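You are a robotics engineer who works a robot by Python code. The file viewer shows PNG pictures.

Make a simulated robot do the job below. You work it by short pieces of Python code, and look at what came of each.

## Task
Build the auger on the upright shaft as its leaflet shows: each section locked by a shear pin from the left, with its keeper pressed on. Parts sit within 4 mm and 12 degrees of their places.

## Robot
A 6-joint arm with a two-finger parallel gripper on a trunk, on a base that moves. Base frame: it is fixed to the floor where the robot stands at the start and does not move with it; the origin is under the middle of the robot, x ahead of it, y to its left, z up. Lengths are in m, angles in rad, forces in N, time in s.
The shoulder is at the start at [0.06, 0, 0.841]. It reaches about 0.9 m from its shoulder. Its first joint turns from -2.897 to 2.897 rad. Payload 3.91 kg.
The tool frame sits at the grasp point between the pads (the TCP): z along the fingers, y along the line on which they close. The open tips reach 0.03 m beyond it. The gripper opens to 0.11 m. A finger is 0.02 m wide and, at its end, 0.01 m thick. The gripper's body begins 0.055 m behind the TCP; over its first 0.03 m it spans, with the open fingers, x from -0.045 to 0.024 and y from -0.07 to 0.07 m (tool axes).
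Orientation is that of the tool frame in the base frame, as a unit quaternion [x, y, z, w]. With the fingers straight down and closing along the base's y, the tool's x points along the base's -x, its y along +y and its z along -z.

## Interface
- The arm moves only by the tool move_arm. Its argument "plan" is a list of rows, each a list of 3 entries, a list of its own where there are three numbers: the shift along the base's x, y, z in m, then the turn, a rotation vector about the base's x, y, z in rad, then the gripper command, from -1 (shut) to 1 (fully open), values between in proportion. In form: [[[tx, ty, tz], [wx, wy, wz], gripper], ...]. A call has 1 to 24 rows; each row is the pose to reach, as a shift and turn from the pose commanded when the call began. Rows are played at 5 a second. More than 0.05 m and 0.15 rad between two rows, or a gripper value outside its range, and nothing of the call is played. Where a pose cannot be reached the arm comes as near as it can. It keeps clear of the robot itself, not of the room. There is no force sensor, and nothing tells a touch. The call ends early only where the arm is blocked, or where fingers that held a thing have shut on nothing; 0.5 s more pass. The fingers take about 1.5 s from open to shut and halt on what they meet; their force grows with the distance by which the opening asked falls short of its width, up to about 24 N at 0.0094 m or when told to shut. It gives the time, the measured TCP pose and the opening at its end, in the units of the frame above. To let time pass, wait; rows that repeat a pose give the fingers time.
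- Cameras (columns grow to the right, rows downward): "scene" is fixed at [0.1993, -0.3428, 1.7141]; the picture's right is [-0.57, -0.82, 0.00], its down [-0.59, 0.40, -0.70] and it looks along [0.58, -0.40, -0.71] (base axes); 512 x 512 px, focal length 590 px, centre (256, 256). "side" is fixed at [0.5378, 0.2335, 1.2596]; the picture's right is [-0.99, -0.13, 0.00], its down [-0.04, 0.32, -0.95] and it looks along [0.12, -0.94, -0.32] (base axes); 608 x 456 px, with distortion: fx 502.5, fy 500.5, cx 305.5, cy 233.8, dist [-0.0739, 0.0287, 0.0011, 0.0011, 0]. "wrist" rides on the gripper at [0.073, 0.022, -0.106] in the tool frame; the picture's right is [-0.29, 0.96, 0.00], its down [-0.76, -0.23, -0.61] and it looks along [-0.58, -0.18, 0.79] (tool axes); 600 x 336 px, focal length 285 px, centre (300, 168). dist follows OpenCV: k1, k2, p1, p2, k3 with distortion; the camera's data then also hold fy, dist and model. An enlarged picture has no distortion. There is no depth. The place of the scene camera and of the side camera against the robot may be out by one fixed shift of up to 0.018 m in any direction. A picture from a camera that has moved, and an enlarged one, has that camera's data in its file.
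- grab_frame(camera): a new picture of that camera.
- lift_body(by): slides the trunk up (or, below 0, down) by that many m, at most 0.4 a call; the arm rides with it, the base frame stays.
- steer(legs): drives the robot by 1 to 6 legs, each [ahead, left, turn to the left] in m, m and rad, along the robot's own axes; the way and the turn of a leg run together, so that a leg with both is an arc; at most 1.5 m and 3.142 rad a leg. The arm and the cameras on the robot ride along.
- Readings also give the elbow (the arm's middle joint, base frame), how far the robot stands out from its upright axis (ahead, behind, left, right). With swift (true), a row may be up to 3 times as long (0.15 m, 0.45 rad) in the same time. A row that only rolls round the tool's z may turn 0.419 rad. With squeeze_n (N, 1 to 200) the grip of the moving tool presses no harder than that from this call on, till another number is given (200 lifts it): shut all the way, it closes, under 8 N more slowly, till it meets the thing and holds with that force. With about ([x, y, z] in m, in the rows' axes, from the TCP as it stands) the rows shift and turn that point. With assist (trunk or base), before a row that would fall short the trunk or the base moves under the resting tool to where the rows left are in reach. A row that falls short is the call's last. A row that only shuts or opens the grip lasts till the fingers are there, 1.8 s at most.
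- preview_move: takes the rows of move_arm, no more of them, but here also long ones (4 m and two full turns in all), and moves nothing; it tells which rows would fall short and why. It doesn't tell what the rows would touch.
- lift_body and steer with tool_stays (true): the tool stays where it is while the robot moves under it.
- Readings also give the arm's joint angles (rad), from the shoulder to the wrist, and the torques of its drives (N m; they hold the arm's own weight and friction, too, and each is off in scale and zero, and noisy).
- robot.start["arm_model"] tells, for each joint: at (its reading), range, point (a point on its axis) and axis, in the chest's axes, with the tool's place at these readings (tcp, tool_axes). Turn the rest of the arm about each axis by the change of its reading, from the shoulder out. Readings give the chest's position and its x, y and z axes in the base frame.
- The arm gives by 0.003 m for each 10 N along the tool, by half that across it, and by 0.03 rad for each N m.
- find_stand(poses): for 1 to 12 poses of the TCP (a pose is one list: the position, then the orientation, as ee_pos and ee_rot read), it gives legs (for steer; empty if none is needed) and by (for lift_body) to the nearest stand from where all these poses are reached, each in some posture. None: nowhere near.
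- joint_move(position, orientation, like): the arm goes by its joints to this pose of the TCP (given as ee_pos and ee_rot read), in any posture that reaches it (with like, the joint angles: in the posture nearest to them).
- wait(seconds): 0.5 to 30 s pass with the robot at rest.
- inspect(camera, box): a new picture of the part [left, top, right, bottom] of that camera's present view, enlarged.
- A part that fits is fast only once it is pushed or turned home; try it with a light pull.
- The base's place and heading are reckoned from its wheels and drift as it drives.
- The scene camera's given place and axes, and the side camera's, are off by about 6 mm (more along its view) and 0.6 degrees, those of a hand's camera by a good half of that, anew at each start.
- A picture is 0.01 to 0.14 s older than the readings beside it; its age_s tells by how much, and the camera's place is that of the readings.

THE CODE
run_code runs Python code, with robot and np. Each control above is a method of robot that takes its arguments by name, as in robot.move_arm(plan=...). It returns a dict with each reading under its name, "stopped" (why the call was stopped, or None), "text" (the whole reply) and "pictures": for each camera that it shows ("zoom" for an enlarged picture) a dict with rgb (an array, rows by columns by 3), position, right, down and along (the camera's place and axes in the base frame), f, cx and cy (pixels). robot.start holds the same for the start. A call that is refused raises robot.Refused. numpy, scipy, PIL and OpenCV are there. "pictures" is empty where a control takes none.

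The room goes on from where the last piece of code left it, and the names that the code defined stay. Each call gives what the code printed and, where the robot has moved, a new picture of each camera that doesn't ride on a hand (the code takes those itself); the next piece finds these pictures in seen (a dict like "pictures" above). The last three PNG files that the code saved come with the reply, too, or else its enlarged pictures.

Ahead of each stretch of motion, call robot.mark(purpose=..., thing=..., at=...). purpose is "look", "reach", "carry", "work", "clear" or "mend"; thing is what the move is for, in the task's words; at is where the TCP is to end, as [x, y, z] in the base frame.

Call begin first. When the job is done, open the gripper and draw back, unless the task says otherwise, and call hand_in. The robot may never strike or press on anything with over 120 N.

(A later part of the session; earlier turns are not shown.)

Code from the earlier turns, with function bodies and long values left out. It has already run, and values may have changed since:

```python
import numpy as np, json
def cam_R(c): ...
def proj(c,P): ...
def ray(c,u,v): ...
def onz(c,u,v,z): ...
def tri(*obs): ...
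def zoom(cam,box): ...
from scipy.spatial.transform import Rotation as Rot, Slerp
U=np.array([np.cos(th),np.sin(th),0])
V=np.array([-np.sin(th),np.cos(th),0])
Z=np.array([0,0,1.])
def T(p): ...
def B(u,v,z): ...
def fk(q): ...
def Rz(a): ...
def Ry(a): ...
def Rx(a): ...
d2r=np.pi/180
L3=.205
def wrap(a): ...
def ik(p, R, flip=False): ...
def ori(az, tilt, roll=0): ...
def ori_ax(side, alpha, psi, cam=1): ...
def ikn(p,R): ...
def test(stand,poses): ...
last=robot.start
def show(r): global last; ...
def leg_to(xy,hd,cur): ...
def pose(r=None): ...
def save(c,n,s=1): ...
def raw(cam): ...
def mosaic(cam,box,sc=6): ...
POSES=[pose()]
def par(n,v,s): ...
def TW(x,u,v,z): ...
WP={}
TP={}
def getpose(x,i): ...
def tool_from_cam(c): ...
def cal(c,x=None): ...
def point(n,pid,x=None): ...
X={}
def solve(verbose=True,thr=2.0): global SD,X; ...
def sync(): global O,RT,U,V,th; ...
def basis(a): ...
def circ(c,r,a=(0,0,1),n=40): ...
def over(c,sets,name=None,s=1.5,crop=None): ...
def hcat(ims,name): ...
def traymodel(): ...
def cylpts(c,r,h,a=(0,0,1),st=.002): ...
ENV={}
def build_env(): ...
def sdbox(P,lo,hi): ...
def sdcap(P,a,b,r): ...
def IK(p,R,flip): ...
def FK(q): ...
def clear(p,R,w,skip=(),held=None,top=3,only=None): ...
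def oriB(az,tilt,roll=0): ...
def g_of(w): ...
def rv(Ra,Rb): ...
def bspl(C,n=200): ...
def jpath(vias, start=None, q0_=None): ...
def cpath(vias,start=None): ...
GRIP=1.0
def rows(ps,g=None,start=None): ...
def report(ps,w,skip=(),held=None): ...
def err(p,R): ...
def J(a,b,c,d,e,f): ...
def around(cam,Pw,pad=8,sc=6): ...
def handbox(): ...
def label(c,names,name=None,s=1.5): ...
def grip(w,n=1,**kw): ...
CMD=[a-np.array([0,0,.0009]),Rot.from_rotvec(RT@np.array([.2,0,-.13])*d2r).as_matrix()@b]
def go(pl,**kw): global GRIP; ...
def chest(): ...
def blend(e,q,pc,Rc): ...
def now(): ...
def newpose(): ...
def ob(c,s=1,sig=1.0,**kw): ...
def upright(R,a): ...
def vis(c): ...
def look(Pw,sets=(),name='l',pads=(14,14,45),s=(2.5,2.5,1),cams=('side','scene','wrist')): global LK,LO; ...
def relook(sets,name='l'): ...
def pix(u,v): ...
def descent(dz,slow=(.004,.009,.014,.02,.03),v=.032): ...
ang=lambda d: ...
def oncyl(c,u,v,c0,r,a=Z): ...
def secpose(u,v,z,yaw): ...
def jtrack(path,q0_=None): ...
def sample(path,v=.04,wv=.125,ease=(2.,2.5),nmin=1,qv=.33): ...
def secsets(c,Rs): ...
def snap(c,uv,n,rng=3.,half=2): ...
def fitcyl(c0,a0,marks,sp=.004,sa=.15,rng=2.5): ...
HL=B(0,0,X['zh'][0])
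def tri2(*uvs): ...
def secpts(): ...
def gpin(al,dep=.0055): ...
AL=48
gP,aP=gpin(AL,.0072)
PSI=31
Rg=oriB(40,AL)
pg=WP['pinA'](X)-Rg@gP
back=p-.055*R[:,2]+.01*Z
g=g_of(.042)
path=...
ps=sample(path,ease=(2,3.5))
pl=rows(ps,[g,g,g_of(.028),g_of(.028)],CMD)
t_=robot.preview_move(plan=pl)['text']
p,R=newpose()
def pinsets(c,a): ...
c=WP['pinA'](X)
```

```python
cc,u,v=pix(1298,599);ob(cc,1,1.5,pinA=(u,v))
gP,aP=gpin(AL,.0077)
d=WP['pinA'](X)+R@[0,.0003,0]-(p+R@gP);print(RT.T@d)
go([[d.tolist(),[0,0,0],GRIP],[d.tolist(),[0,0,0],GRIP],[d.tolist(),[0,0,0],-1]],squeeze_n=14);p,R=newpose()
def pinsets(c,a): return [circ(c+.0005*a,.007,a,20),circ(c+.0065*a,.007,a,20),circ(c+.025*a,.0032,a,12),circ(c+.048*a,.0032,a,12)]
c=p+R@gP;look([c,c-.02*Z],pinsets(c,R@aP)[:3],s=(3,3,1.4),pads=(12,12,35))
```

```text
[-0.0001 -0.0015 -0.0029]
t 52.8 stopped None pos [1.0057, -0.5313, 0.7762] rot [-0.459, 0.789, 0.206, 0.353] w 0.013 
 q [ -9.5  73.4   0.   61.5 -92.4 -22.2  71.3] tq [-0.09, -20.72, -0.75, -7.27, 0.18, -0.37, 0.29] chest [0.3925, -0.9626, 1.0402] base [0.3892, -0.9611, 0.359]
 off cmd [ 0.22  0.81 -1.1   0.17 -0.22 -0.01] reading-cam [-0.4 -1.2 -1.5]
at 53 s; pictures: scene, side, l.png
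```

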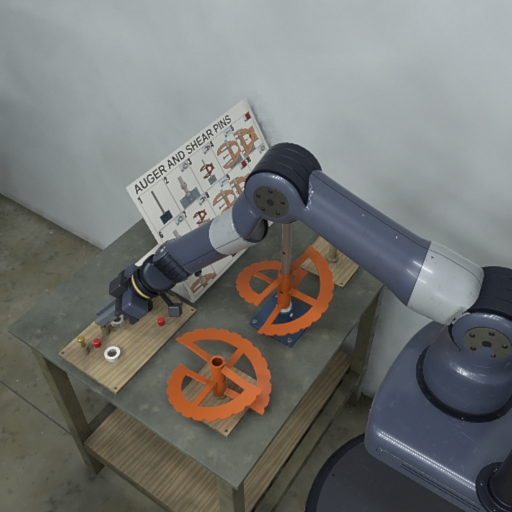

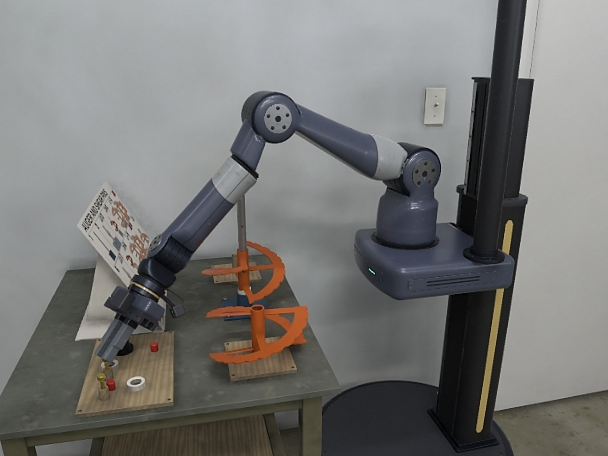

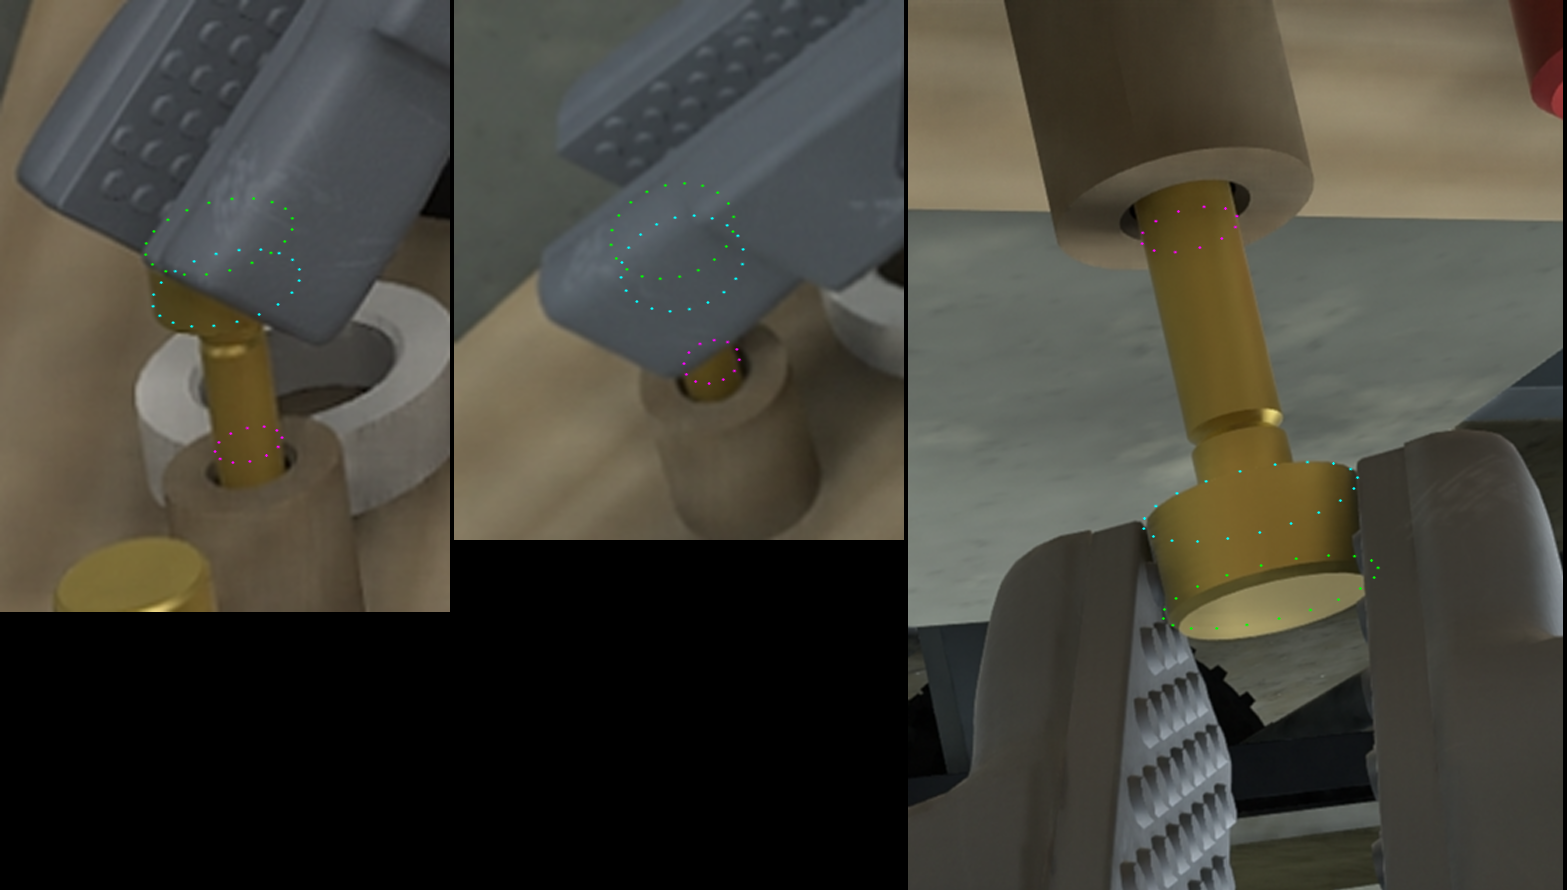

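```python
Ri=RT@ori_ax(1,AL,PSI)
robot.mark(purpose='carry',thing='first shear pin',at=(HL+.0203*V-Ri@gP).tolist())
Wa=LK['wrist']
go([[[0,0,z],[0,0,0],-1] for z in(.004,.011,.016)]);p,R=newpose()
c=p+R@gP;look([c,c-.02*Z],pinsets(c,R@aP)[:3],s=(3,3,1.4),pads=(12,12,35))
```

```text
t 53.8 stopped None pos [1.0043, -0.5315, 0.7929] rot [-0.459, 0.789, 0.206, 0.353] w 0.013 
 q [ -9.5  71.1   0.   62.8 -95.1 -22.3  74.2] tq [0.18, -20.83, -0.71, -7.12, 0.38, -0.55, 0.19] chest [0.3925, -0.9626, 1.0402] base [0.3892, -0.9611, 0.359]
 off cmd [-1.16  0.58 -0.26  0.15 -0.05  0.01] reading-cam [-0.4 -0.6 -1.6]
at 54 s; pictures: scene, side, l.png
```

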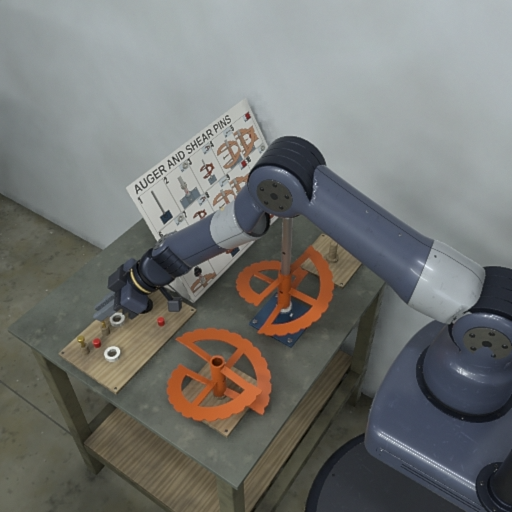

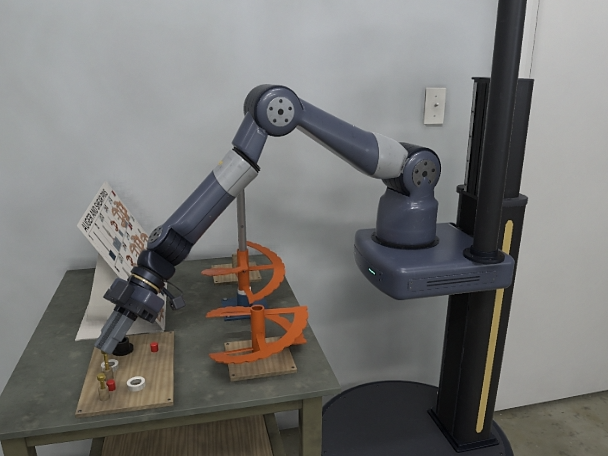

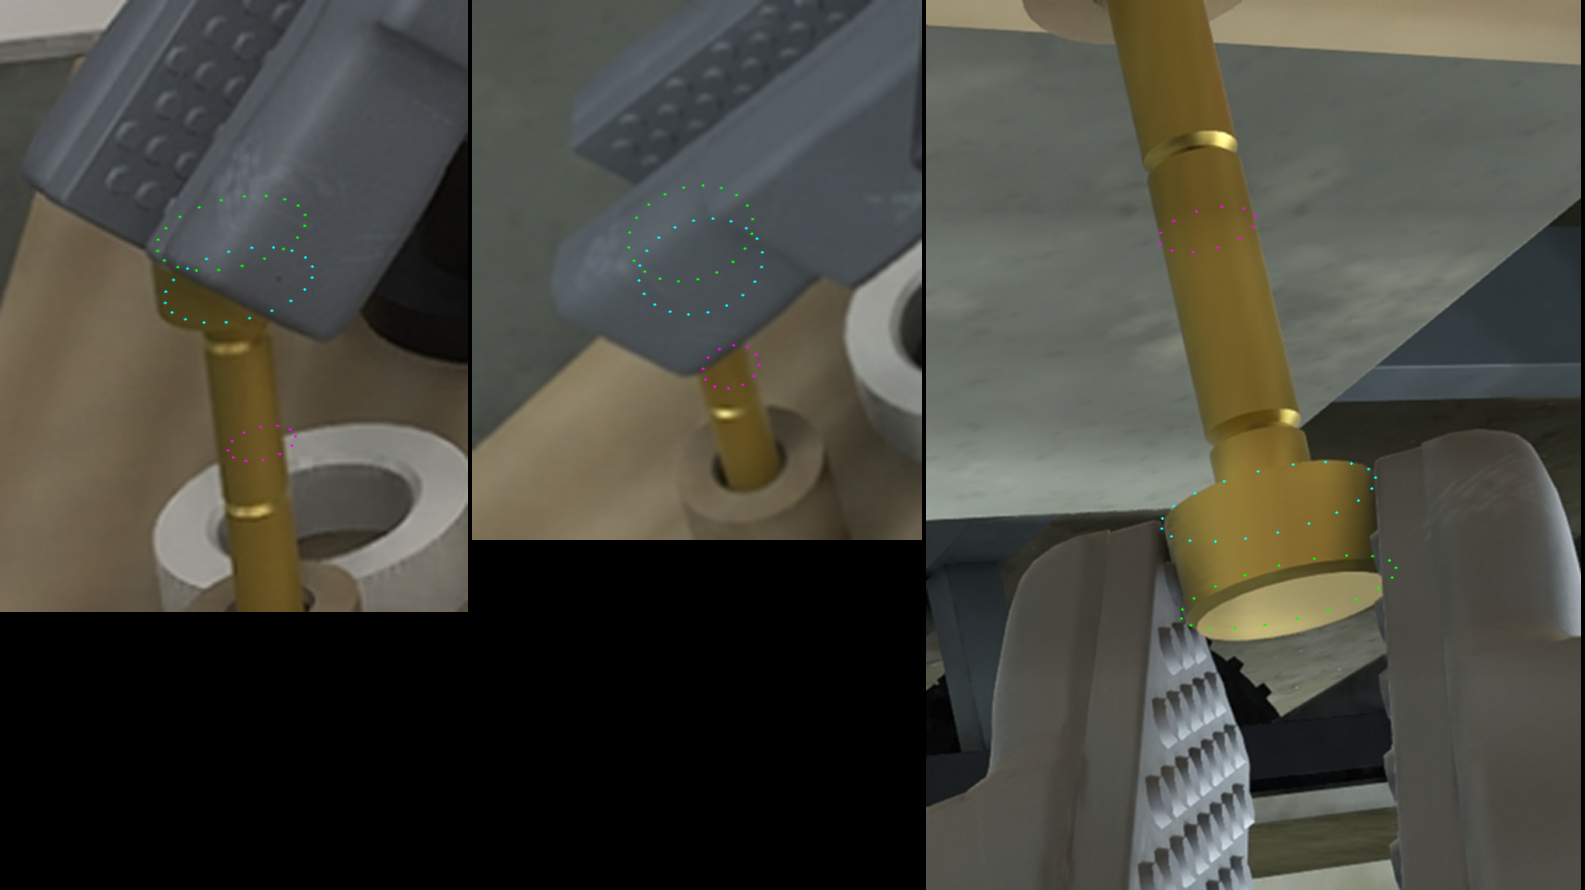

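```python
ENV.pop('pinA');HELD=np.vstack([cylpts(gP,.007,.007,aP),cylpts(gP,.0032,.052,aP)])
pre=HL+.076*V-Ri@gP;m=-.707*U+.707*Z
p,R=CMD[0].copy(),CMD[1].copy()
def join(*paths): return [a for P in paths for a in P]
up=(p+.025*Z,R)
qa=IK(p+.10*Z,R,1);qb=IK(pre+.13*m+.03*V,Ri,0);print(np.round(qa/d2r),np.round(qb/d2r))
path=join(cpath([up],CMD),jpath([(p+.06*Z,R,1),J(-14,52,78,-100,-5,80),J(-27,38,110,-108,48,66),(pre+.07*m,Ri,0),(pre,Ri,0)],up))
ps=sample(path,wv=.14,ease=(2,3));report(ps,.014,held=HELD);print(len(ps));pl=rows(ps,start=CMD);print(robot.preview_move(plan=pl)['text'])
```

```text
[  -9.   60.    0.   65. -116.  -25.   96.] [-54.  45.   0. 125. -75.  70.  58.]
[0.277 0.238 0.81 ] [ -9  69   0  63 -99 -22  78] [(7.6, 'holderA', 'held'), (26.5, 'ringA', 'held')]
[0.275 0.238 0.846] [ -10   65    0   65 -104  -21   84] [(41.6, 'holderA', 'held'), (54.8, 'pinB', 'held')]
[0.263 0.233 0.878] [ -12   59    0   72 -104  -13   83] [(74.2, 'holderA', 'held'), (79.2, 'secN', 'cam')]
[0.243 0.224 0.892] [ -14   54    0   78 -103   -4   81] [(88.1, 'secN', 'cam'), (94.4, 'holderA', 'held')]
[0.221 0.212 0.899] [ -16   51    0   83 -103    5   78] [(95.5, 'sec1', 'cam'), (97.4, 'secN', 'cam')]
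[0.197 0.198 0.903] [ -18   48    0   89 -103   13   76] [(86.3, 'sec1', 'cam'), (92.1, 'secN', 'body')]
[0.171 0.185 0.905] [ -21   46    0   94 -104   21   73] [(77.6, 'sec1', 'cam'), (88.7, 'secN', 'body')]
[0.143 0.172 0.904] [ -23   45    0   98 -104   29   71] [(71.2, 'sec1', 'cam'), (87.7, 'secN', 'body')]
[0.112 0.16  0.901] [ -26   44    0  103 -103   37   69] [(72.3, 'sec1', 'cam'), (81.8, 'secN', 'body')]
[0.079 0.148 0.894] [ -29   44    0  108 -102   44   68] [(42.4, 'sec1', 'held'), (69.1, 'secN', 'body')]
[0.043 0.137 0.884] [-32  46   0 112 -99  51  66] [(19.3, 'sec1', 'held'), (53.1, 'secN', 'body')]
[0.009 0.124 0.872] [-36  48   0 115 -97  57  65] [(5.1, 'sec1', 'tip'), (51.9, 'shaft', 'held')]
[-0.018  0.111  0.859] [-38  52   0 117 -94  62  64] [(0.8, 'sec1', 'held'), (31.6, 'shaft', 'held')]
[-0.028  0.1    0.837] [-39  59   0 116 -93  66  64] [(4.0, 'sec1', 'tip'), (21.3, 'shaft', 'held')]
[-0.018  0.097  0.819] [-38  62   0 113 -94  67  64] [(10.0, 'sec1', 'finger'), (15.4, 'shaft', 'held')]
[-0.013  0.096  0.813] [-37  64   0 112 -95  67  63] [(10.6, 'sec1', 'held'), (14.6, 'shaft', 'held')]
16
every row is in reach
at 54 s; pictures: scene, side
```

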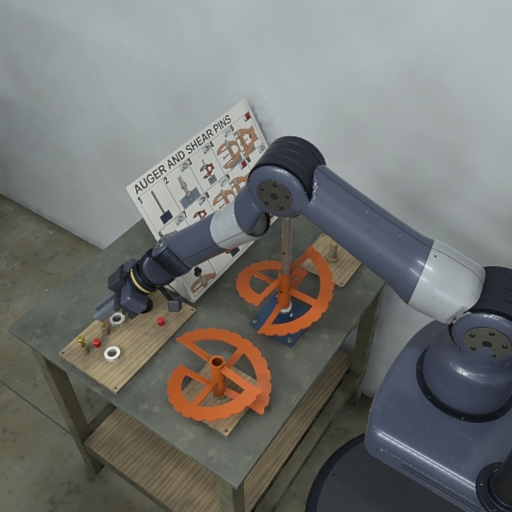

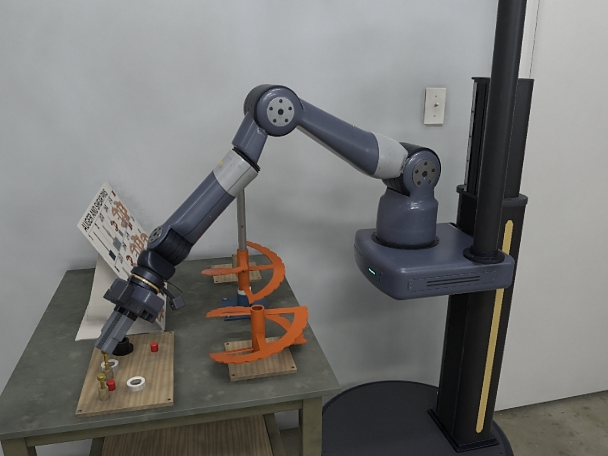

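```python
m=-.85*U+.52*Z
path=join(cpath([up],CMD),jpath([(p+.06*Z,R,1),J(-14,50,79,-100,-5,80),J(-31,29,116,-103,46,62),(pre+.09*m+.05*Z+.04*V,Ri,0),(pre+.05*m+.012*V,Ri,0),(pre,Ri,0)],up))
ps=sample(path,wv=.14,ease=(2,3.5));report(ps,.014,held=HELD);print(len(ps),min(clear(*a,.014,['holderA'],HELD)[0] for a in path[200::4]));pl=rows(ps,start=CMD);print(robot.preview_move(plan=pl)['text'])
```

```text
[0.277 0.238 0.81 ] [ -9  69   0  63 -99 -22  78] [(7.6, 'holderA', 'held'), (26.5, 'ringA', 'held')]
[0.276 0.238 0.845] [ -10   65    0   65 -104  -21   84] [(41.5, 'holderA', 'held'), (54.4, 'pinB', 'held')]
[0.264 0.236 0.882] [ -12   58    0   71 -104  -15   84] [(78.4, 'holderA', 'held'), (80.5, 'pinB', 'held')]
[0.241 0.23  0.907] [ -14   52    0   78 -103   -5   81] [(98.6, 'secN', 'cam'), (107.2, 'holderA', 'held')]
[0.214 0.222 0.921] [ -17   48    0   85 -102    3   77] [(110.4, 'sec1', 'cam'), (113.7, 'secN', 'cam')]
[0.184 0.212 0.931] [ -20   44    0   91 -102   12   74] [(106.5, 'sec1', 'cam'), (116.7, 'secN', 'body')]
[0.153 0.201 0.937] [ -23   40    0   97 -101   20   71] [(104.2, 'sec1', 'cam'), (114.2, 'secN', 'held')]
[0.121 0.19  0.942] [ -26   38    0  102 -101   28   68] [(108.3, 'sec1', 'cam'), (109.5, 'secN', 'tip')]
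[0.087 0.178 0.944] [-29  36   0 108 -99  36  66] [(96.4, 'sec1', 'held'), (111.7, 'secN', 'tip')]
[0.053 0.168 0.943] [-33  35   0 112 -97  44  63] [(76.6, 'sec1', 'held'), (111.9, 'secN', 'body')]
[0.018 0.16  0.936] [-37  36   0 116 -93  51  60] [(61.8, 'sec1', 'held'), (95.4, 'shaft', 'held')]
[-0.015  0.152  0.925] [-42  38   0 118 -89  58  58] [(49.7, 'sec1', 'held'), (76.0, 'shaft', 'held')]
[-0.043  0.143  0.909] [-46  42   0 120 -85  63  58] [(47.8, 'sec1', 'held'), (67.8, 'shaft', 'held')]
[-0.06   0.128  0.882] [-47  49   0 120 -83  67  59] [(42.9, 'sec1', 'tip'), (59.8, 'secN', 'body')]
[-0.049  0.113  0.848] [-44  57   0 118 -88  68  63] [(15.6, 'sec1', 'tip'), (39.4, 'secN', 'body')]
[-0.032  0.104  0.827] [-40  61   0 115 -92  67  64] [(13.9, 'sec1', 'tip'), (25.8, 'shaft', 'held')]
[-0.019  0.098  0.817] [-38  63   0 113 -94  67  64] [(12.2, 'sec1', 'finger'), (16.8, 'shaft', 'held')]
[-0.013  0.096  0.813] [-37  64   0 112 -95  67  63] [(10.6, 'sec1', 'held'), (14.6, 'shaft', 'held')]
18 (11.3, 'sec1', 'tip')
would fall short: row 5, 6, 7, 8, 9 (row 5: the arm can't take that pose from this posture; short by 0.017 m and 0.07 rad; another posture of the arm reaches the last pose; with assist the robot looks for a place from which the rows are in reach)
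at 54 s; pictures: scene, side
```

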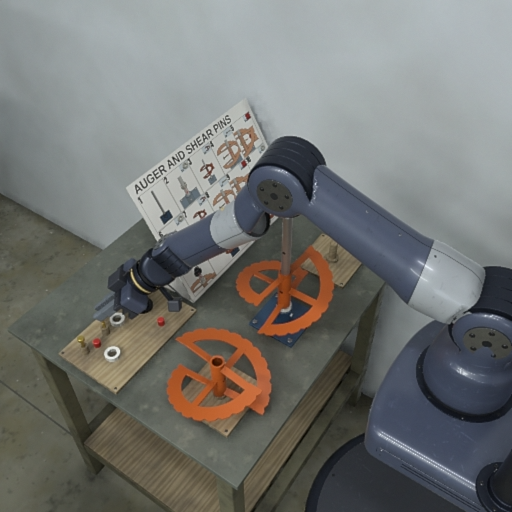

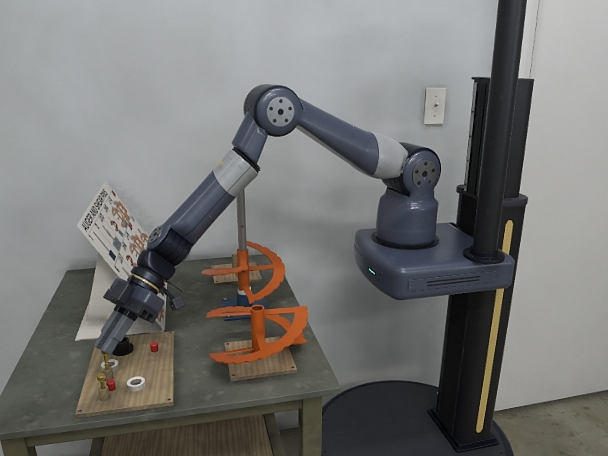

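```python
def ok(pl): return robot.preview_move(plan=pl)['text'].startswith('every')
def robust(pl,n=4):
    rg=np.random.default_rng(0);k=int(ok(pl))
    for i in range(n):
        e=rg.normal(0,.005,3);k+=ok([[a,(np.array(b)+e).tolist(),g] for a,b,g in pl])
    return k
cands={}
for j5 in(-100,-85,-70):
    for j6 in(-12,-5,3):
        path=join(cpath([up],CMD),jpath([(p+.06*Z,R,1),J(-14,50,79,j5,j6,-20-j5),J(-31,29,116,-98,46,60),(pre+.09*m+.05*Z+.04*V,Ri,0),(pre+.05*m+.012*V,Ri,0),(pre,Ri,0)],up))
        ps=sample(path,wv=.14,ease=(2,3.5));pl=rows(ps,start=CMD);cands[j5,j6]=(pl,path);print(j5,j6,robust(pl),np.round(jtrack(ps)[2:7,4:6].T/d2r).tolist())
```

```text
-100 -12 1 [[-104.0, -102.0, -101.0, -100.0, -99.0], [-17.0, -8.0, 1.0, 10.0, 18.0]]
-100 -5 2 [[-104.0, -102.0, -101.0, -100.0, -99.0], [-15.0, -5.0, 4.0, 12.0, 20.0]]
-100 3 1 [[-104.0, -103.0, -101.0, -100.0, -99.0], [-13.0, -4.0, 5.0, 14.0, 22.0]]
-85 -12 0 [[-100.0, -94.0, -92.0, -91.0, -92.0], [-18.0, -9.0, 0.0, 8.0, 17.0]]
-85 -5 1 [[-100.0, -95.0, -92.0, -91.0, -92.0], [-15.0, -6.0, 3.0, 11.0, 19.0]]
-85 3 2 [[-100.0, -96.0, -93.0, -92.0, -92.0], [-13.0, -4.0, 5.0, 13.0, 21.0]]
-70 -12 0 [[-96.0, -86.0, -83.0, -83.0, -84.0], [-18.0, -9.0, -1.0, 7.0, 16.0]]
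-70 -5 0 [[-96.0, -87.0, -83.0, -83.0, -84.0], [-16.0, -7.0, 2.0, 10.0, 18.0]]
-70 3 2 [[-96.0, -89.0, -84.0, -83.0, -84.0], [-14.0, -5.0, 4.0, 12.0, 20.0]]
at 54 s; pictures: scene, side
```

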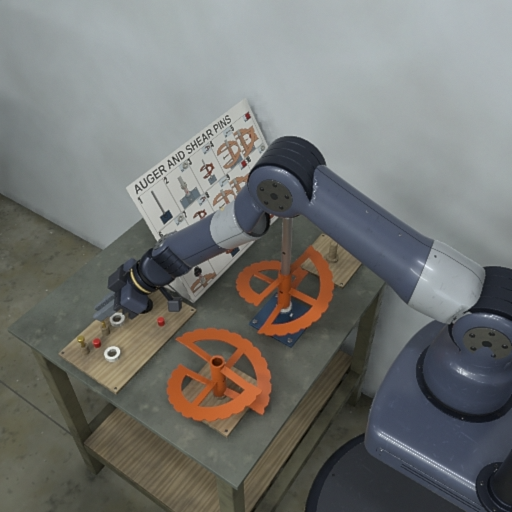

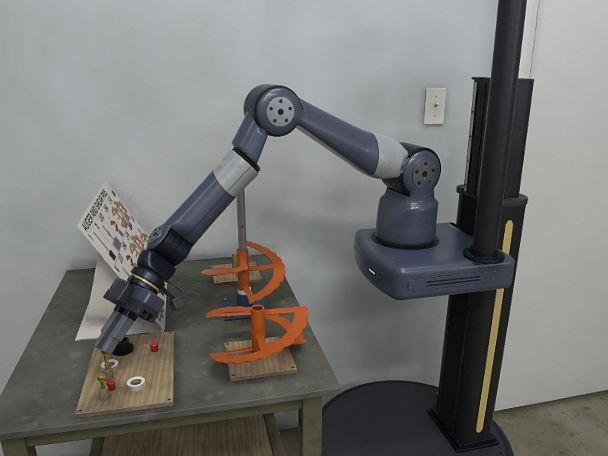

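```python
def tune(ps,g=None,rng=1.2,st=.2):
    Q=jtrack(ps);i=int(np.argmin(np.abs(Q[:,5])));q=Q[i].copy();j=i-1 if abs(Q[i-1,5])>.07 else i-2;q[4]=Q[max(j,0),4]
    ax=chest()[1]@Rz(-q[0])@Ry(q[1]+q[3])@Rz(q[4])@[1,0,0];wt=np.clip(1.6-np.abs(Q[:,5])/(12*d2r),0,1);wt[-1]=0
    mk=lambda e:rows([(p+(Rot.from_rotvec(ax*e*d2r*w).as_matrix()@R-R)[:,2]*L3,Rot.from_rotvec(ax*e*d2r*w).as_matrix()@R) for (p,R),w in zip(ps,wt)],g,CMD)
    es=np.arange(-rng,rng+.01,st);res=[ok(mk(e)) for e in es];print(''.join('+' if r else '.' for r in res))
    good=[e for e,r in zip(es,res) if r]
    if not good: return None
    e=good[len(good)//2];print('pitch',round(e,2));return mk(e)
for key in[(-100,3),(-100,-5),(-70,3)]:
    ps=sample(cands[key][1],wv=.14,ease=(2,3.5));cands[key]=(tune(ps),cands[key][1])
```

```text
++++++.......
pitch -0.6
++++++.......
pitch -0.6
+++++++......
pitch -0.6
at 54 s; pictures: scene, side
```

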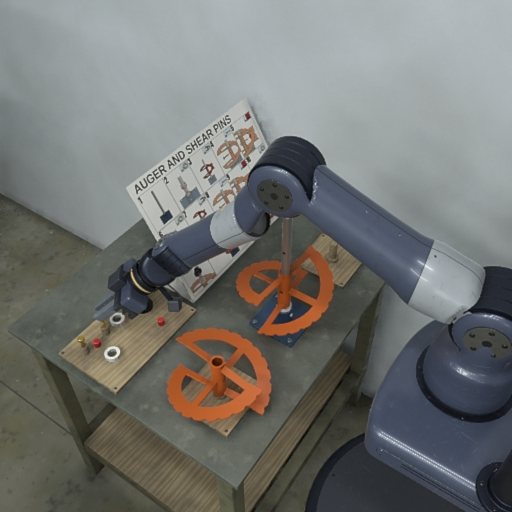

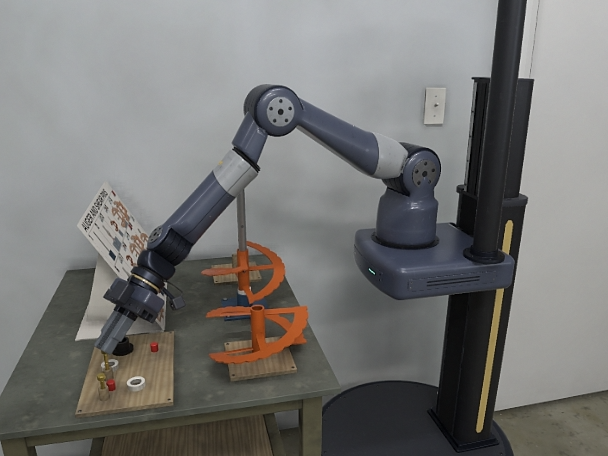

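```python
up=(p+.075*Z,R);via=(pre+.065*m+.075*Z+.05*V,Ri)
qa=IK(*up,1);qb=IK(*via,0);line=[FK(qa+(qb-qa)*t)[:2] for t in np.linspace(0,1,13)]
cl=[clear(*a,.014,held=HELD)[0] for a in line];print([(np.round(T(a[0]),3).tolist(),c_) for a,c_ in zip(line,cl)])
path2=cpath([(pre+.07*m+.02*Z+.025*V,Ri),(pre+.04*m+.008*V,Ri),(pre,Ri)],via);c2=min(clear(*a,.014,held=HELD)[0] for a in path2[::4]);print(c2)
def jmove(p,R,q):
    r=robot.joint_move(position=p.tolist(),orientation=Rot.from_matrix(R).as_quat().tolist(),like=q.tolist());show(r);CMD[0]=p.copy();CMD[1]=R.copy();err(p,R);return r
if min(cl)[0]>35 and c2[0]>9:
    go(rows(sample(cpath([up],CMD)),start=CMD))
    r=jmove(*via,qb);assert r['stopped'] is None
    go(rows(sample(path2,v=.03,ease=(2,3)),start=CMD));p,R=newpose()
    c=p+R@gP;look([c,HL],pinsets(c,R@aP)+[circ(HL+.0128*V,.0042,V,10)],s=(3,2.2,.9),pads=(12,10,35))
```

```text
[([0.277, 0.238, 0.87], (65.1, 'pinB', 'held')), ([0.26, 0.253, 0.863], (56.0, 'pinB', 'held')), ([0.241, 0.263, 0.857], (51.2, 'secN', 'cam')), ([0.217, 0.268, 0.851], (44.6, 'secN', 'cam')), ([0.191, 0.268, 0.847], (43.2, 'secN', 'cam')), ([0.162, 0.265, 0.845], (40.0, 'secN', 'cam')), ([0.131, 0.256, 0.845], (39.8, 'secN', 'finger')), ([0.098, 0.244, 0.848], (11.7, 'secN', 'held')), ([0.064, 0.229, 0.854], (9.2, 'secN', 'held')), ([0.03, 0.21, 0.865], (26.7, 'secN', 'tip')), ([-0.004, 0.19, 0.88], (25.3, 'sec1', 'held')), ([-0.037, 0.168, 0.899], (36.9, 'sec1', 'held')), ([-0.069, 0.146, 0.922], (76.0, 'sec1', 'tip'))]
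(10.9, 'sec1', 'held')
at 54 s; pictures: none, as the robot has not moved
```

```python
up=(p+.085*Z,R);qa=IK(*up,1);qb=J(-26,37,102,-101,28,68);via=FK(qb)[:2]
line=[FK(qa+(qb-qa)*t)[:2] for t in np.linspace(0,1,13)];c1=min(clear(*a,.014,held=HELD)[0] for a in line)
path2=jpath([J(-34,31,116,-98,48,62),(pre+.09*m+.05*Z+.04*V,Ri,0),(pre+.05*m+.012*V,Ri,0),(pre,Ri,0)],via,qb);c2=min(clear(*a,.014,held=HELD)[0] for a in path2[::4]);print(c1,c2)
if c1[0]>45 and c2[0]>9:
    go(rows(sample(cpath([up],CMD)),start=CMD))
    r=jmove(*via,qb);assert r['stopped'] is None
    go(rows(sample(path2,wv=.14,ease=(2,3.5)),start=CMD));p,R=newpose()
    c=p+R@gP;look([c,HL],pinsets(c,R@aP)+[circ(HL+.0128*V,.0042,V,10)],s=(3,2.2,.9),pads=(12,10,35))
```

```text
(71.8, 'pinB', 'held') (11.3, 'sec1', 'tip')
t 54.9 stopped None pos [1.0064, -0.5319, 0.8782] rot [-0.459, 0.79, 0.205, 0.352] w 0.013 
 q [  -9.3   61.4    0.    65.4 -111.5  -24.1   91.9] tq [-0.04, -20.17, -0.63, -8.09, 0.41, -0.17, 0.22] chest [0.3924, -0.9626, 1.0402] base [0.3892, -0.9611, 0.359]
 off cmd [-0.21 -1.16 -1.17  0.12 -0.04 -0.03] reading-cam [ 0.5  0.  -0.4]
t 56.7 stopped None pos [0.8762, -0.6249, 0.9512] rot [-0.507, 0.739, -0.176, 0.407] w 0.013 
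 q [ -26.    37.     0.   102.  -101.1   28.1   68.1] tq [0.12, -13.34, -0.57, -7.14, -0.35, 0.47, 0.26] chest [0.3911, -0.9635, 1.0403] base [0.3892, -0.9611, 0.359]
err mm (u,v,z) [-0.1719  0.6194  0.0873] deg [-0.0447 -0.0728 -0.0751]
t 59.3 stopped None pos [0.784, -0.7653, 0.8131] rot [-0.566, 0.609, -0.518, 0.201] w 0.013 
 q [-36.8  63.7   0.  112.  -94.8  67.1  63.7] tq [0.12, -14.93, -0.5, -0.26, -0.21, 1.2, 0.17] chest [0.391, -0.9634, 1.0403] base [0.3892, -0.9611, 0.359]
 off cmd [ 0.73  0.03 -0.42  0.11 -0.13 -0.16] reading-cam [-0.2  0.2  0.2]
at 59 s; pictures: scene, side, l.png
```

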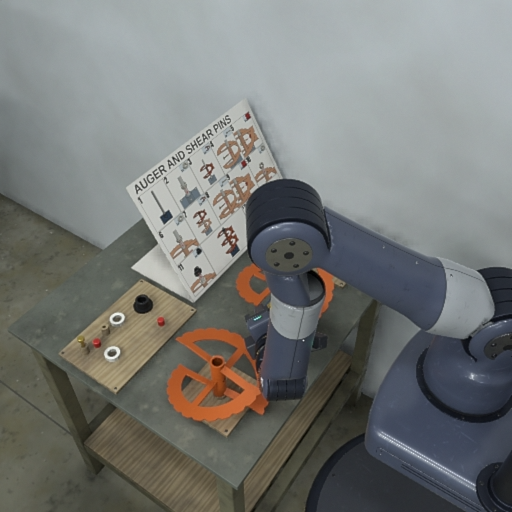

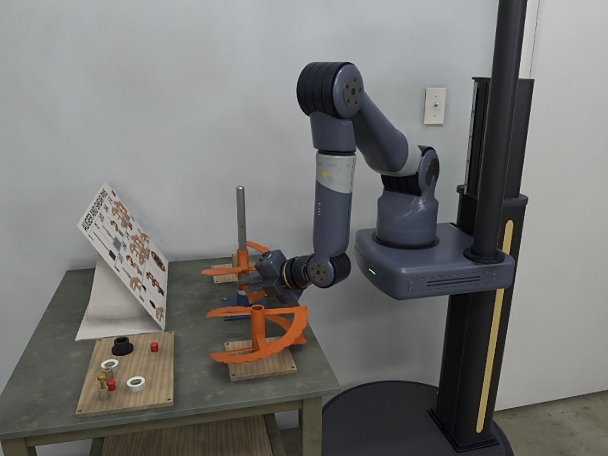

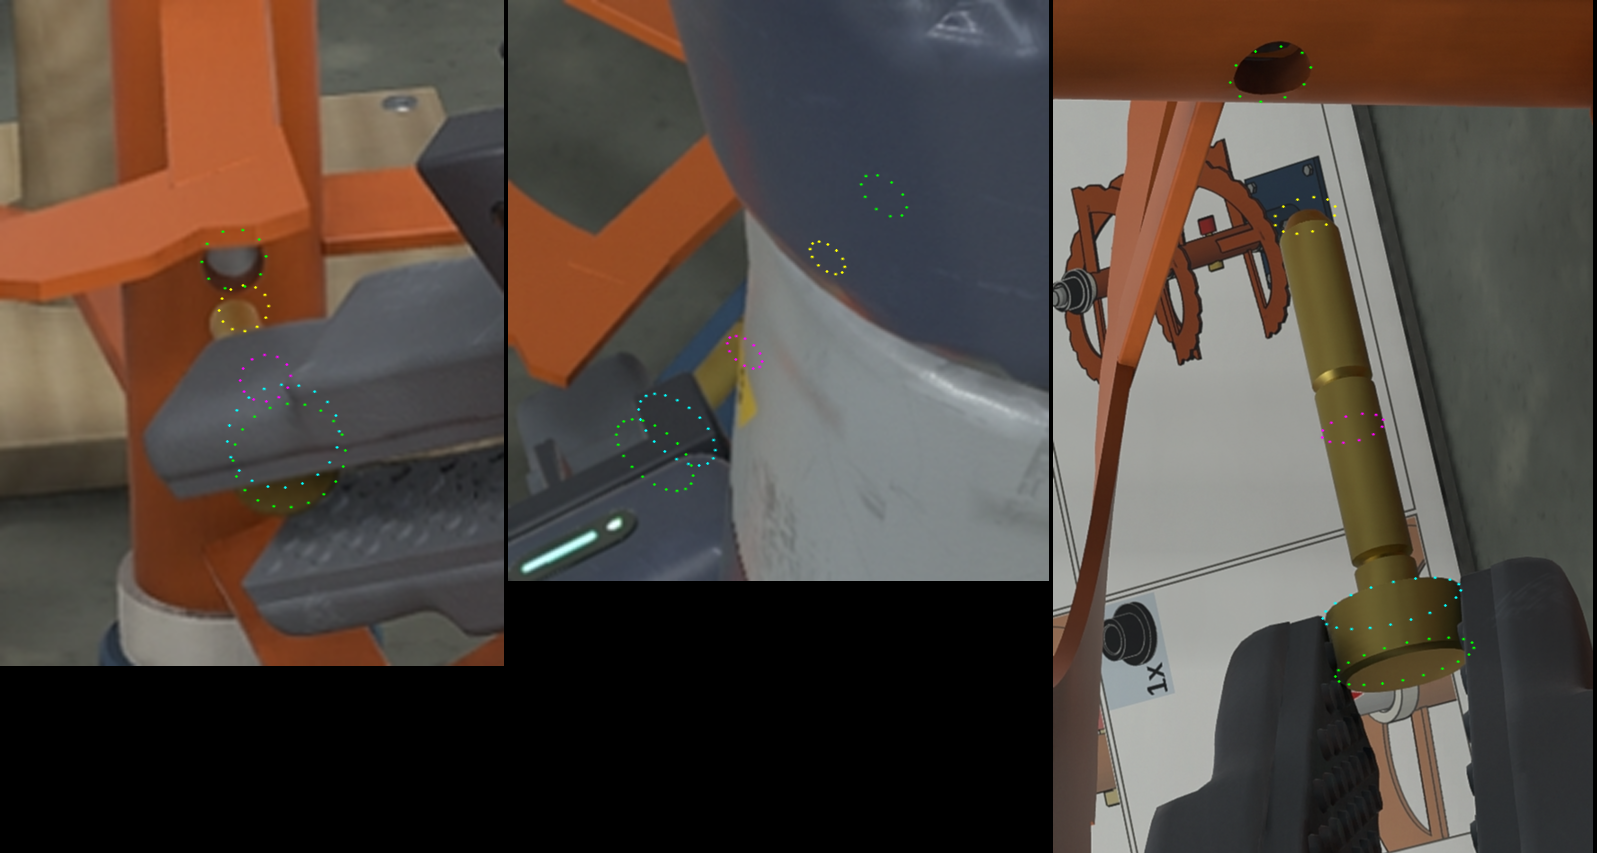

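```python
WP['hubL']=lambda x:TW(x,0,.0131,x['zh'][0]);WP['hubU']=lambda x:TW(x,0,.0131,x['zh'][1])
look([c,HL],[],s=(5,2.2,1.3),pads=(8,10,25),cams=('side','wrist'))
C1=around('side',handbox());label(C1,vis(C1)+[k for k in TP if k[:3]=='tip'],'c1',2.5);
W1=mosaic('wrist',[0,0,600,260],sc=2);label(W1,list(WP),'w',1.3);
```

```text
side {'fb+-': (595, 454), 'ri-+': (764, 823), 'ro-+': (839, 930), 'fb--': (561, 503), 'ri--': (575, 558), 'ro--': (496, 446), 'tip++': (332, 662), 'tip+-': (286, 598), 'tip-+': (271, 749), 'tip--': (223, 685)}
wrist {'pb3': (1264, 44), 'pb4': (994, 235), 'ts1': (758, 491), 'ts2': (855, 458), 'sN1': (1071, 639), 'keepA': (831, 607), 'bush': (768, 579), 'holeL': (713, 23), 'holeU': (59, 2), 'hubL': (716, 37), 'hubU': (62, 21)}
at 59 s; pictures: l.png, c1.png, w.png
```

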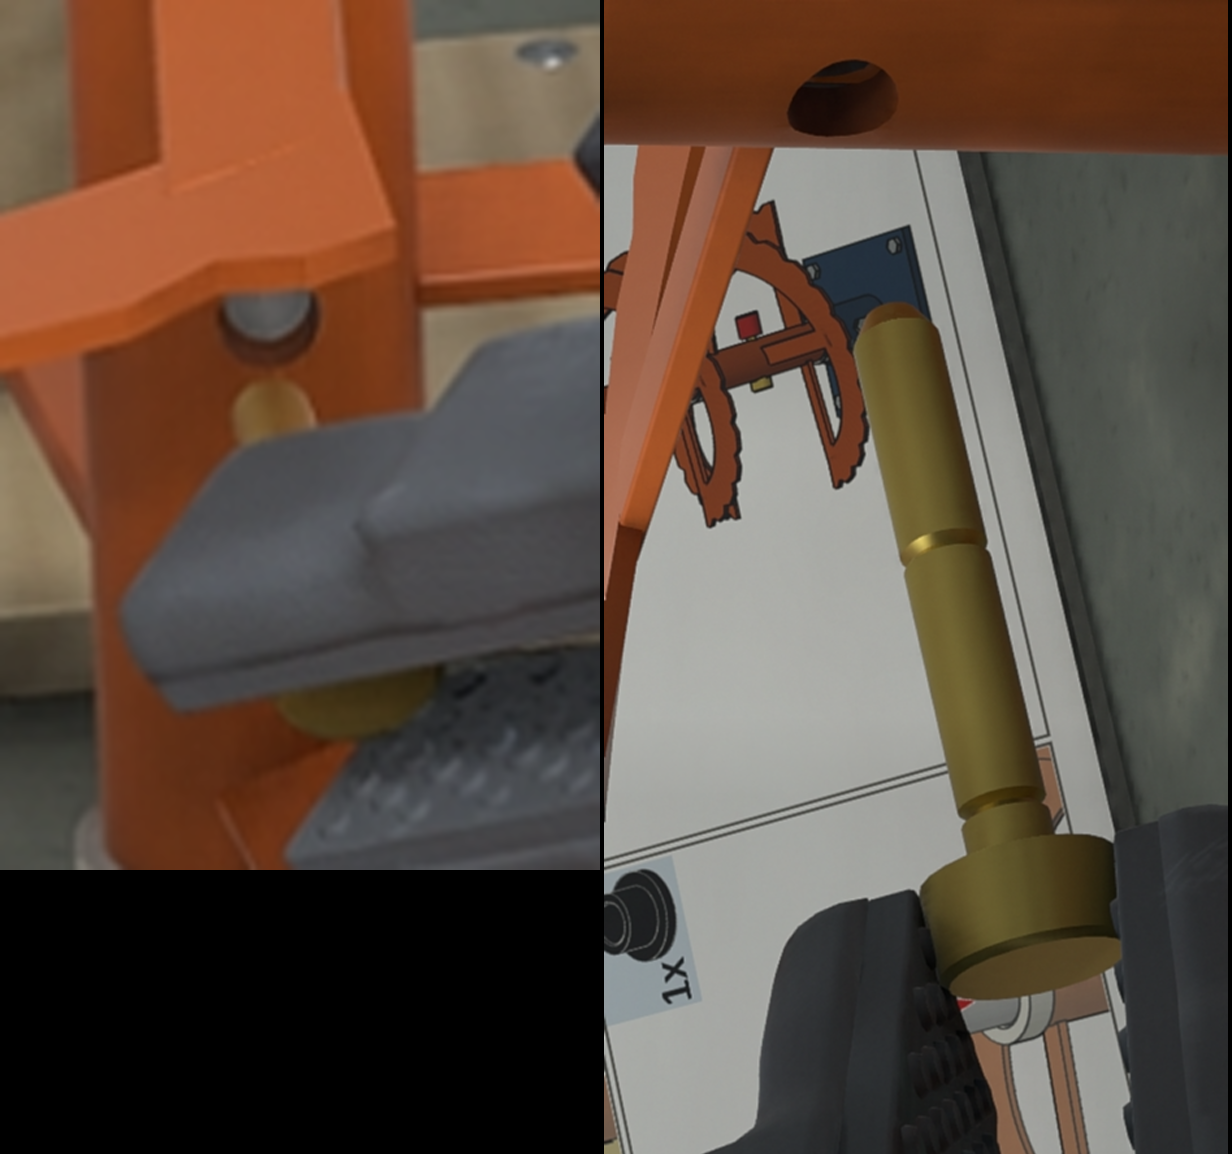

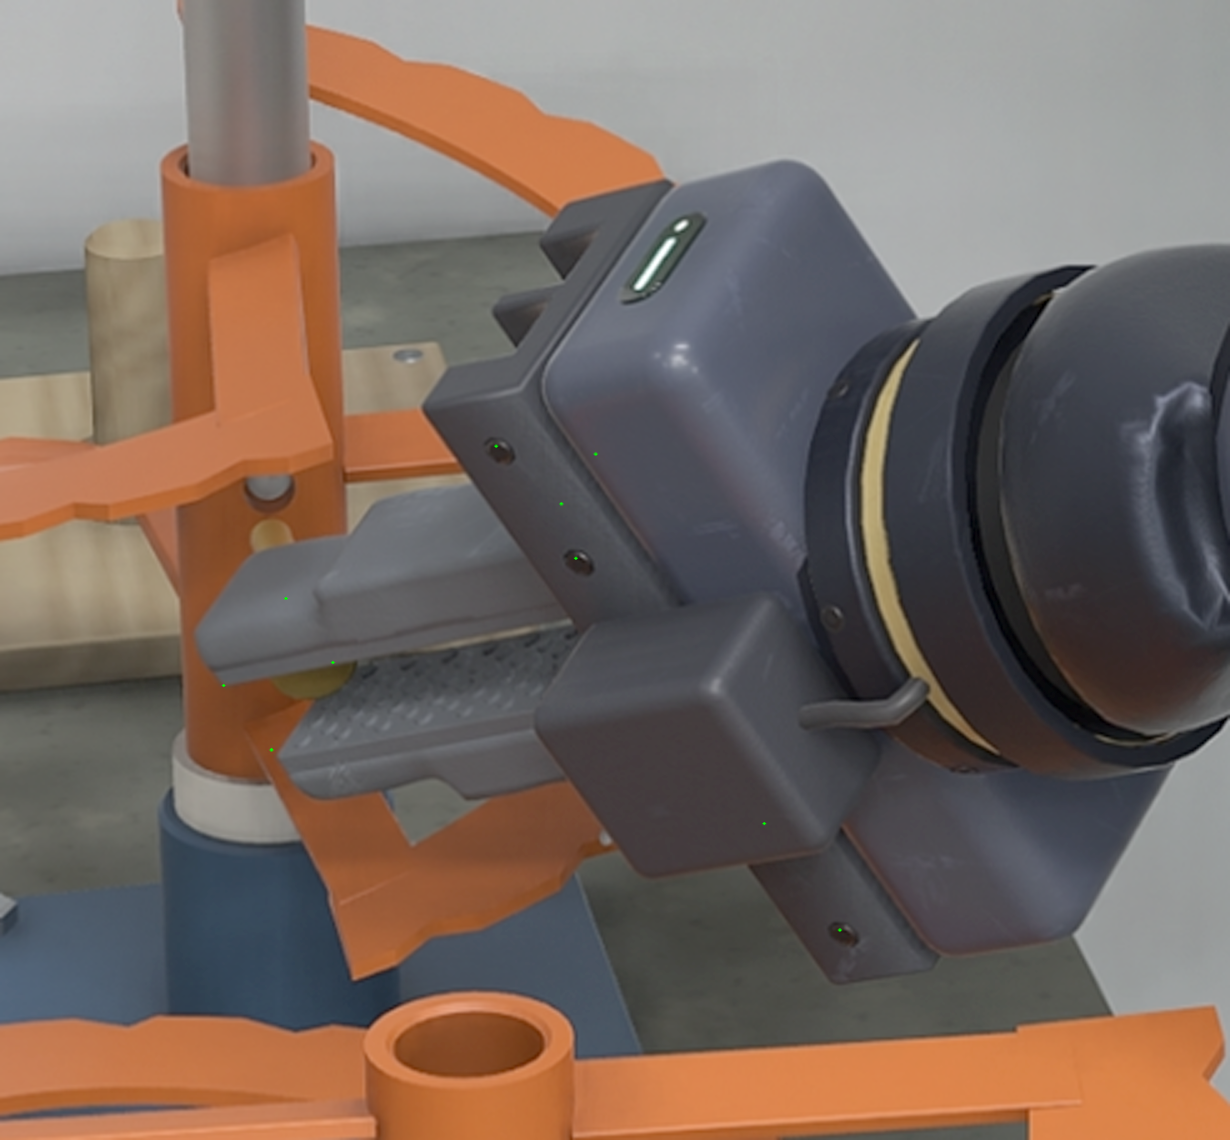

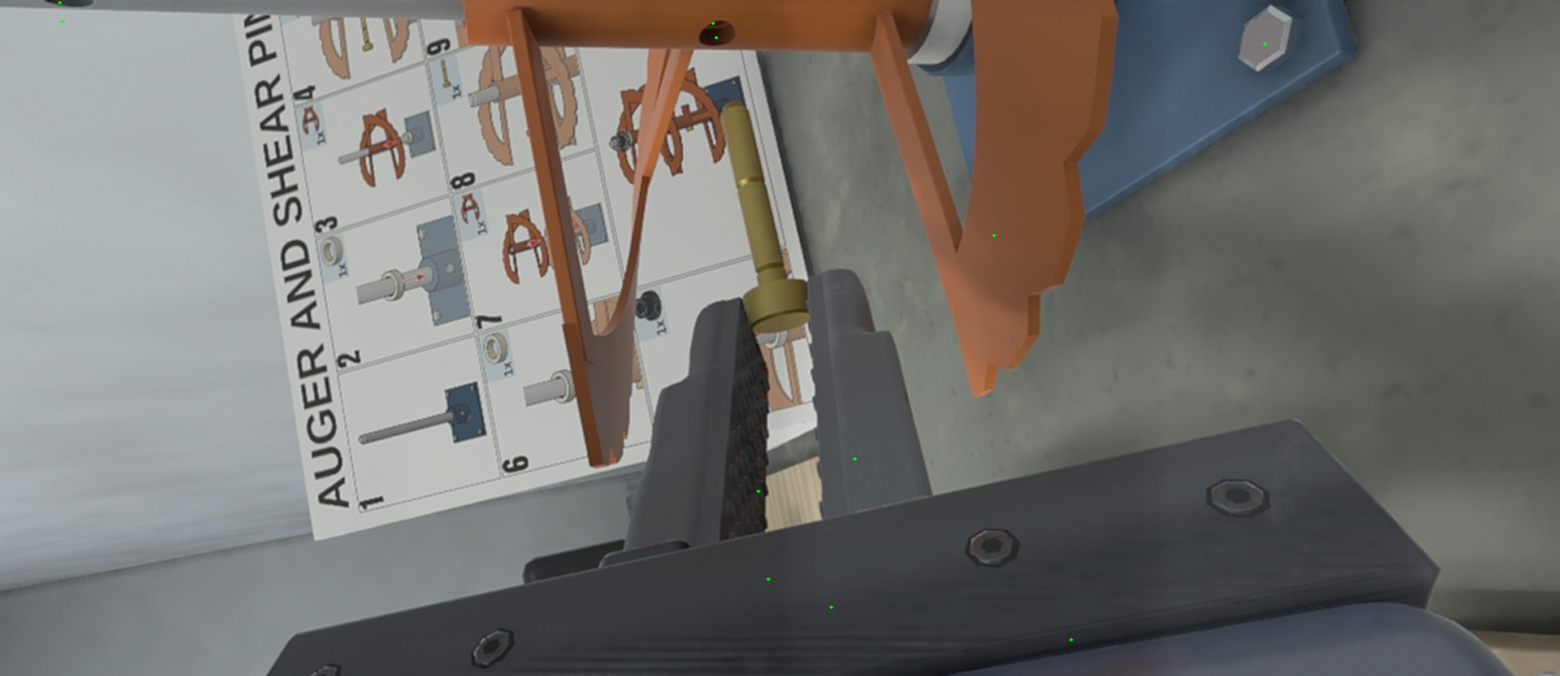

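```python
ob(C1,2.5,**{'ro--':(499,450),'ri--':(578,562),'ro-+':(843,934)});ob(W1,1.3,1,pb3=(1267,38))
k,u,v=pix(843,98);ob(k,1,2.5,hubL=(u,v));k,u,v=pix(269,314);ob(k,1,1,hubL=(u,v))
pid=len(POSES)-1
solve(['O','th','zt','zh','wrist_t','wrist_r',f'pose{pid}']);sync();HL=B(0,0,X['zh'][0]);p,R=getpose(X,pid)
for Lp in(.045,.0455,.046):
    c,a=fitcyl(p+R@gP,R@aP,[((.00315,None),[(862,375),(892,520),(914,610),(951,775),(947,365),(979,515),(1000,600),(1036,760)]),((.0064,0),[(1020,998),(1060,990),(1060,939),(1000,952)]),((.007,.0068),[(1050,836),(980,851)]),((.00315,Lp),[(900,319),(880,323),(234,418),(245,392),(270,380),(302,393)]),((.007,.0006),[(350,740),(295,722),(430,695)])],sp=.001)
    print(Lp,'tip',T(c+.047*a),'in hand',R.T@(c-p),R.T@a)
print('hole',T(tri2((843,98),(269,314))[0]))
```

```text
rms 0.5880942683095355
  out scene 0 tip+- [-2.3819  1.2794]
wrist_r [-0.0012  0.0001 -0.0043] +- [0.0009 0.001  0.001 ]
wrist_t [ 0.0018 -0.0015 -0.0045] +- [0.0002 0.0001 0.0003]
O [ 0.8294 -0.8513] +- [0.0003 0.0002]
th [0.3561] +- [0.0011]
zt [1.0078] +- [0.0003]
zh [0.8052 0.9153] +- [0.0003 0.0004]
pose13 [-0.0001  0.0004  0.     -0.     -0.0006  0.0003] +- [0.0003 0.0003 0.0003 0.0009 0.0009 0.001 ]
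res [-1.1 -0.5 -0.4 -0.1 -0.4 -0.4 -0.7 -0.4 -6.8 -7.   0.7  0.6 -0.6 -1.2 -3.3 -3.4 -4.1 -3.  -1.1  4.2 -1.6 -0.9 -0.8] sd [0.41 0.06 0.18 0.57 0.3 ]
centre [0.0017 0.0768 0.8044] axis [-0.0298 -0.9994  0.0167]
0.045 tip [0.0003 0.0299 0.8052] in hand [0.0037 0.     0.0254] [ 0.7652 -0.0016  0.6438]
res [-1.  -0.4 -0.3 -0.1 -0.3 -0.4 -0.6 -0.4 -4.8 -4.9  0.8  0.6 -0.8 -1.4 -2.3 -2.4 -2.5 -1.7 -0.5  3.3 -1.5 -0.8 -0.7] sd [0.39 0.05 0.17 0.4  0.23]
centre [0.0016 0.0769 0.8045] axis [-0.0156 -0.9998  0.0105]
0.0455 tip [0.0009 0.03   0.8049] in hand [0.0036 0.     0.0253] [ 0.7552 -0.0035  0.6555]
res [-0.8 -0.3 -0.2 -0.1 -0.3 -0.3 -0.6 -0.4 -2.7 -2.8  0.7  0.6 -1.  -1.6 -1.3 -1.4 -1.1 -0.6 -0.2  2.2 -1.4 -1.  -0.4] sd [0.34 0.05 0.16 0.31 0.2 ]
centre [0.0015 0.0771 0.8045] axis [-0.001 -1.     0.004]
0.046 tip [0.0014 0.0301 0.8047] in hand [0.0036 0.     0.0251] [ 0.7446 -0.0054  0.6674]
hole [0.     0.0131 0.8051]
at 59 s; pictures: none, as the robot has not moved
```

```python
for Lp in(.0465,.047):
    c,a=fitcyl(p+R@gP,R@aP,[((.00315,None),[(862,375),(892,520),(914,610),(951,775),(947,365),(979,515),(1000,600),(1036,760)]),((.0064,0),[(1020,998),(1060,990),(1060,939),(1000,952)]),((.007,.007),[(1050,836),(980,851)]),((.00315,Lp),[(900,319),(880,323),(234,418),(245,392),(270,380),(302,393)]),((.007,.0006),[(350,740),(295,722),(430,695)])],sp=.001,rng=1.5)
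    print(Lp,'tip',T(c+.048*a),'in hand',R.T@(c-p),R.T@a)
def pinsets(c,a): return [circ(c+.0006*a,.007,a,20),circ(c+.007*a,.007,a,20),circ(c+.0465*a,.00315,a,12),circ(c+.048*a,.002,a,8)]
relook(pinsets(c,a)+[circ(HL+.0128*V,.0042,V,10),[HL+t*V for t in np.arange(.013,.08,.004)]])
```

```text
res [-1.7  0.1 -0.5 -0.3 -0.6 -0.7 -0.7 -0.3 -0.6 -0.6 -0.1 -0.2  0.1 -0.3 -0.3 -0.5  0.3  0.2 -0.2  1.  -1.2 -0.8 -0.5] sd [0.27 0.04 0.14 0.23 0.19]
centre [0.0015 0.0772 0.8045] axis [ 0.0082 -1.     -0.0016]
0.0465 tip [0.0019 0.0292 0.8044] in hand [ 0.0035 -0.      0.025 ] [ 0.7374 -0.0053  0.6755]
res [-1.4  0.3 -0.3 -0.3 -0.6 -0.7 -0.6 -0.2  0.9  0.8  0.2  0.1  0.  -0.3  0.8  0.5  2.   1.  -0.3 -0.6 -1.1 -0.6 -0.5] sd [0.28 0.04 0.14 0.23 0.18]
centre [0.0016 0.0773 0.8045] axis [ 0.0203 -0.9998 -0.0072]
0.047 tip [0.0025 0.0293 0.8042] in hand [ 0.0035 -0.      0.025 ] [ 0.7284 -0.0067  0.6851]
at 59 s; pictures: l.png
```

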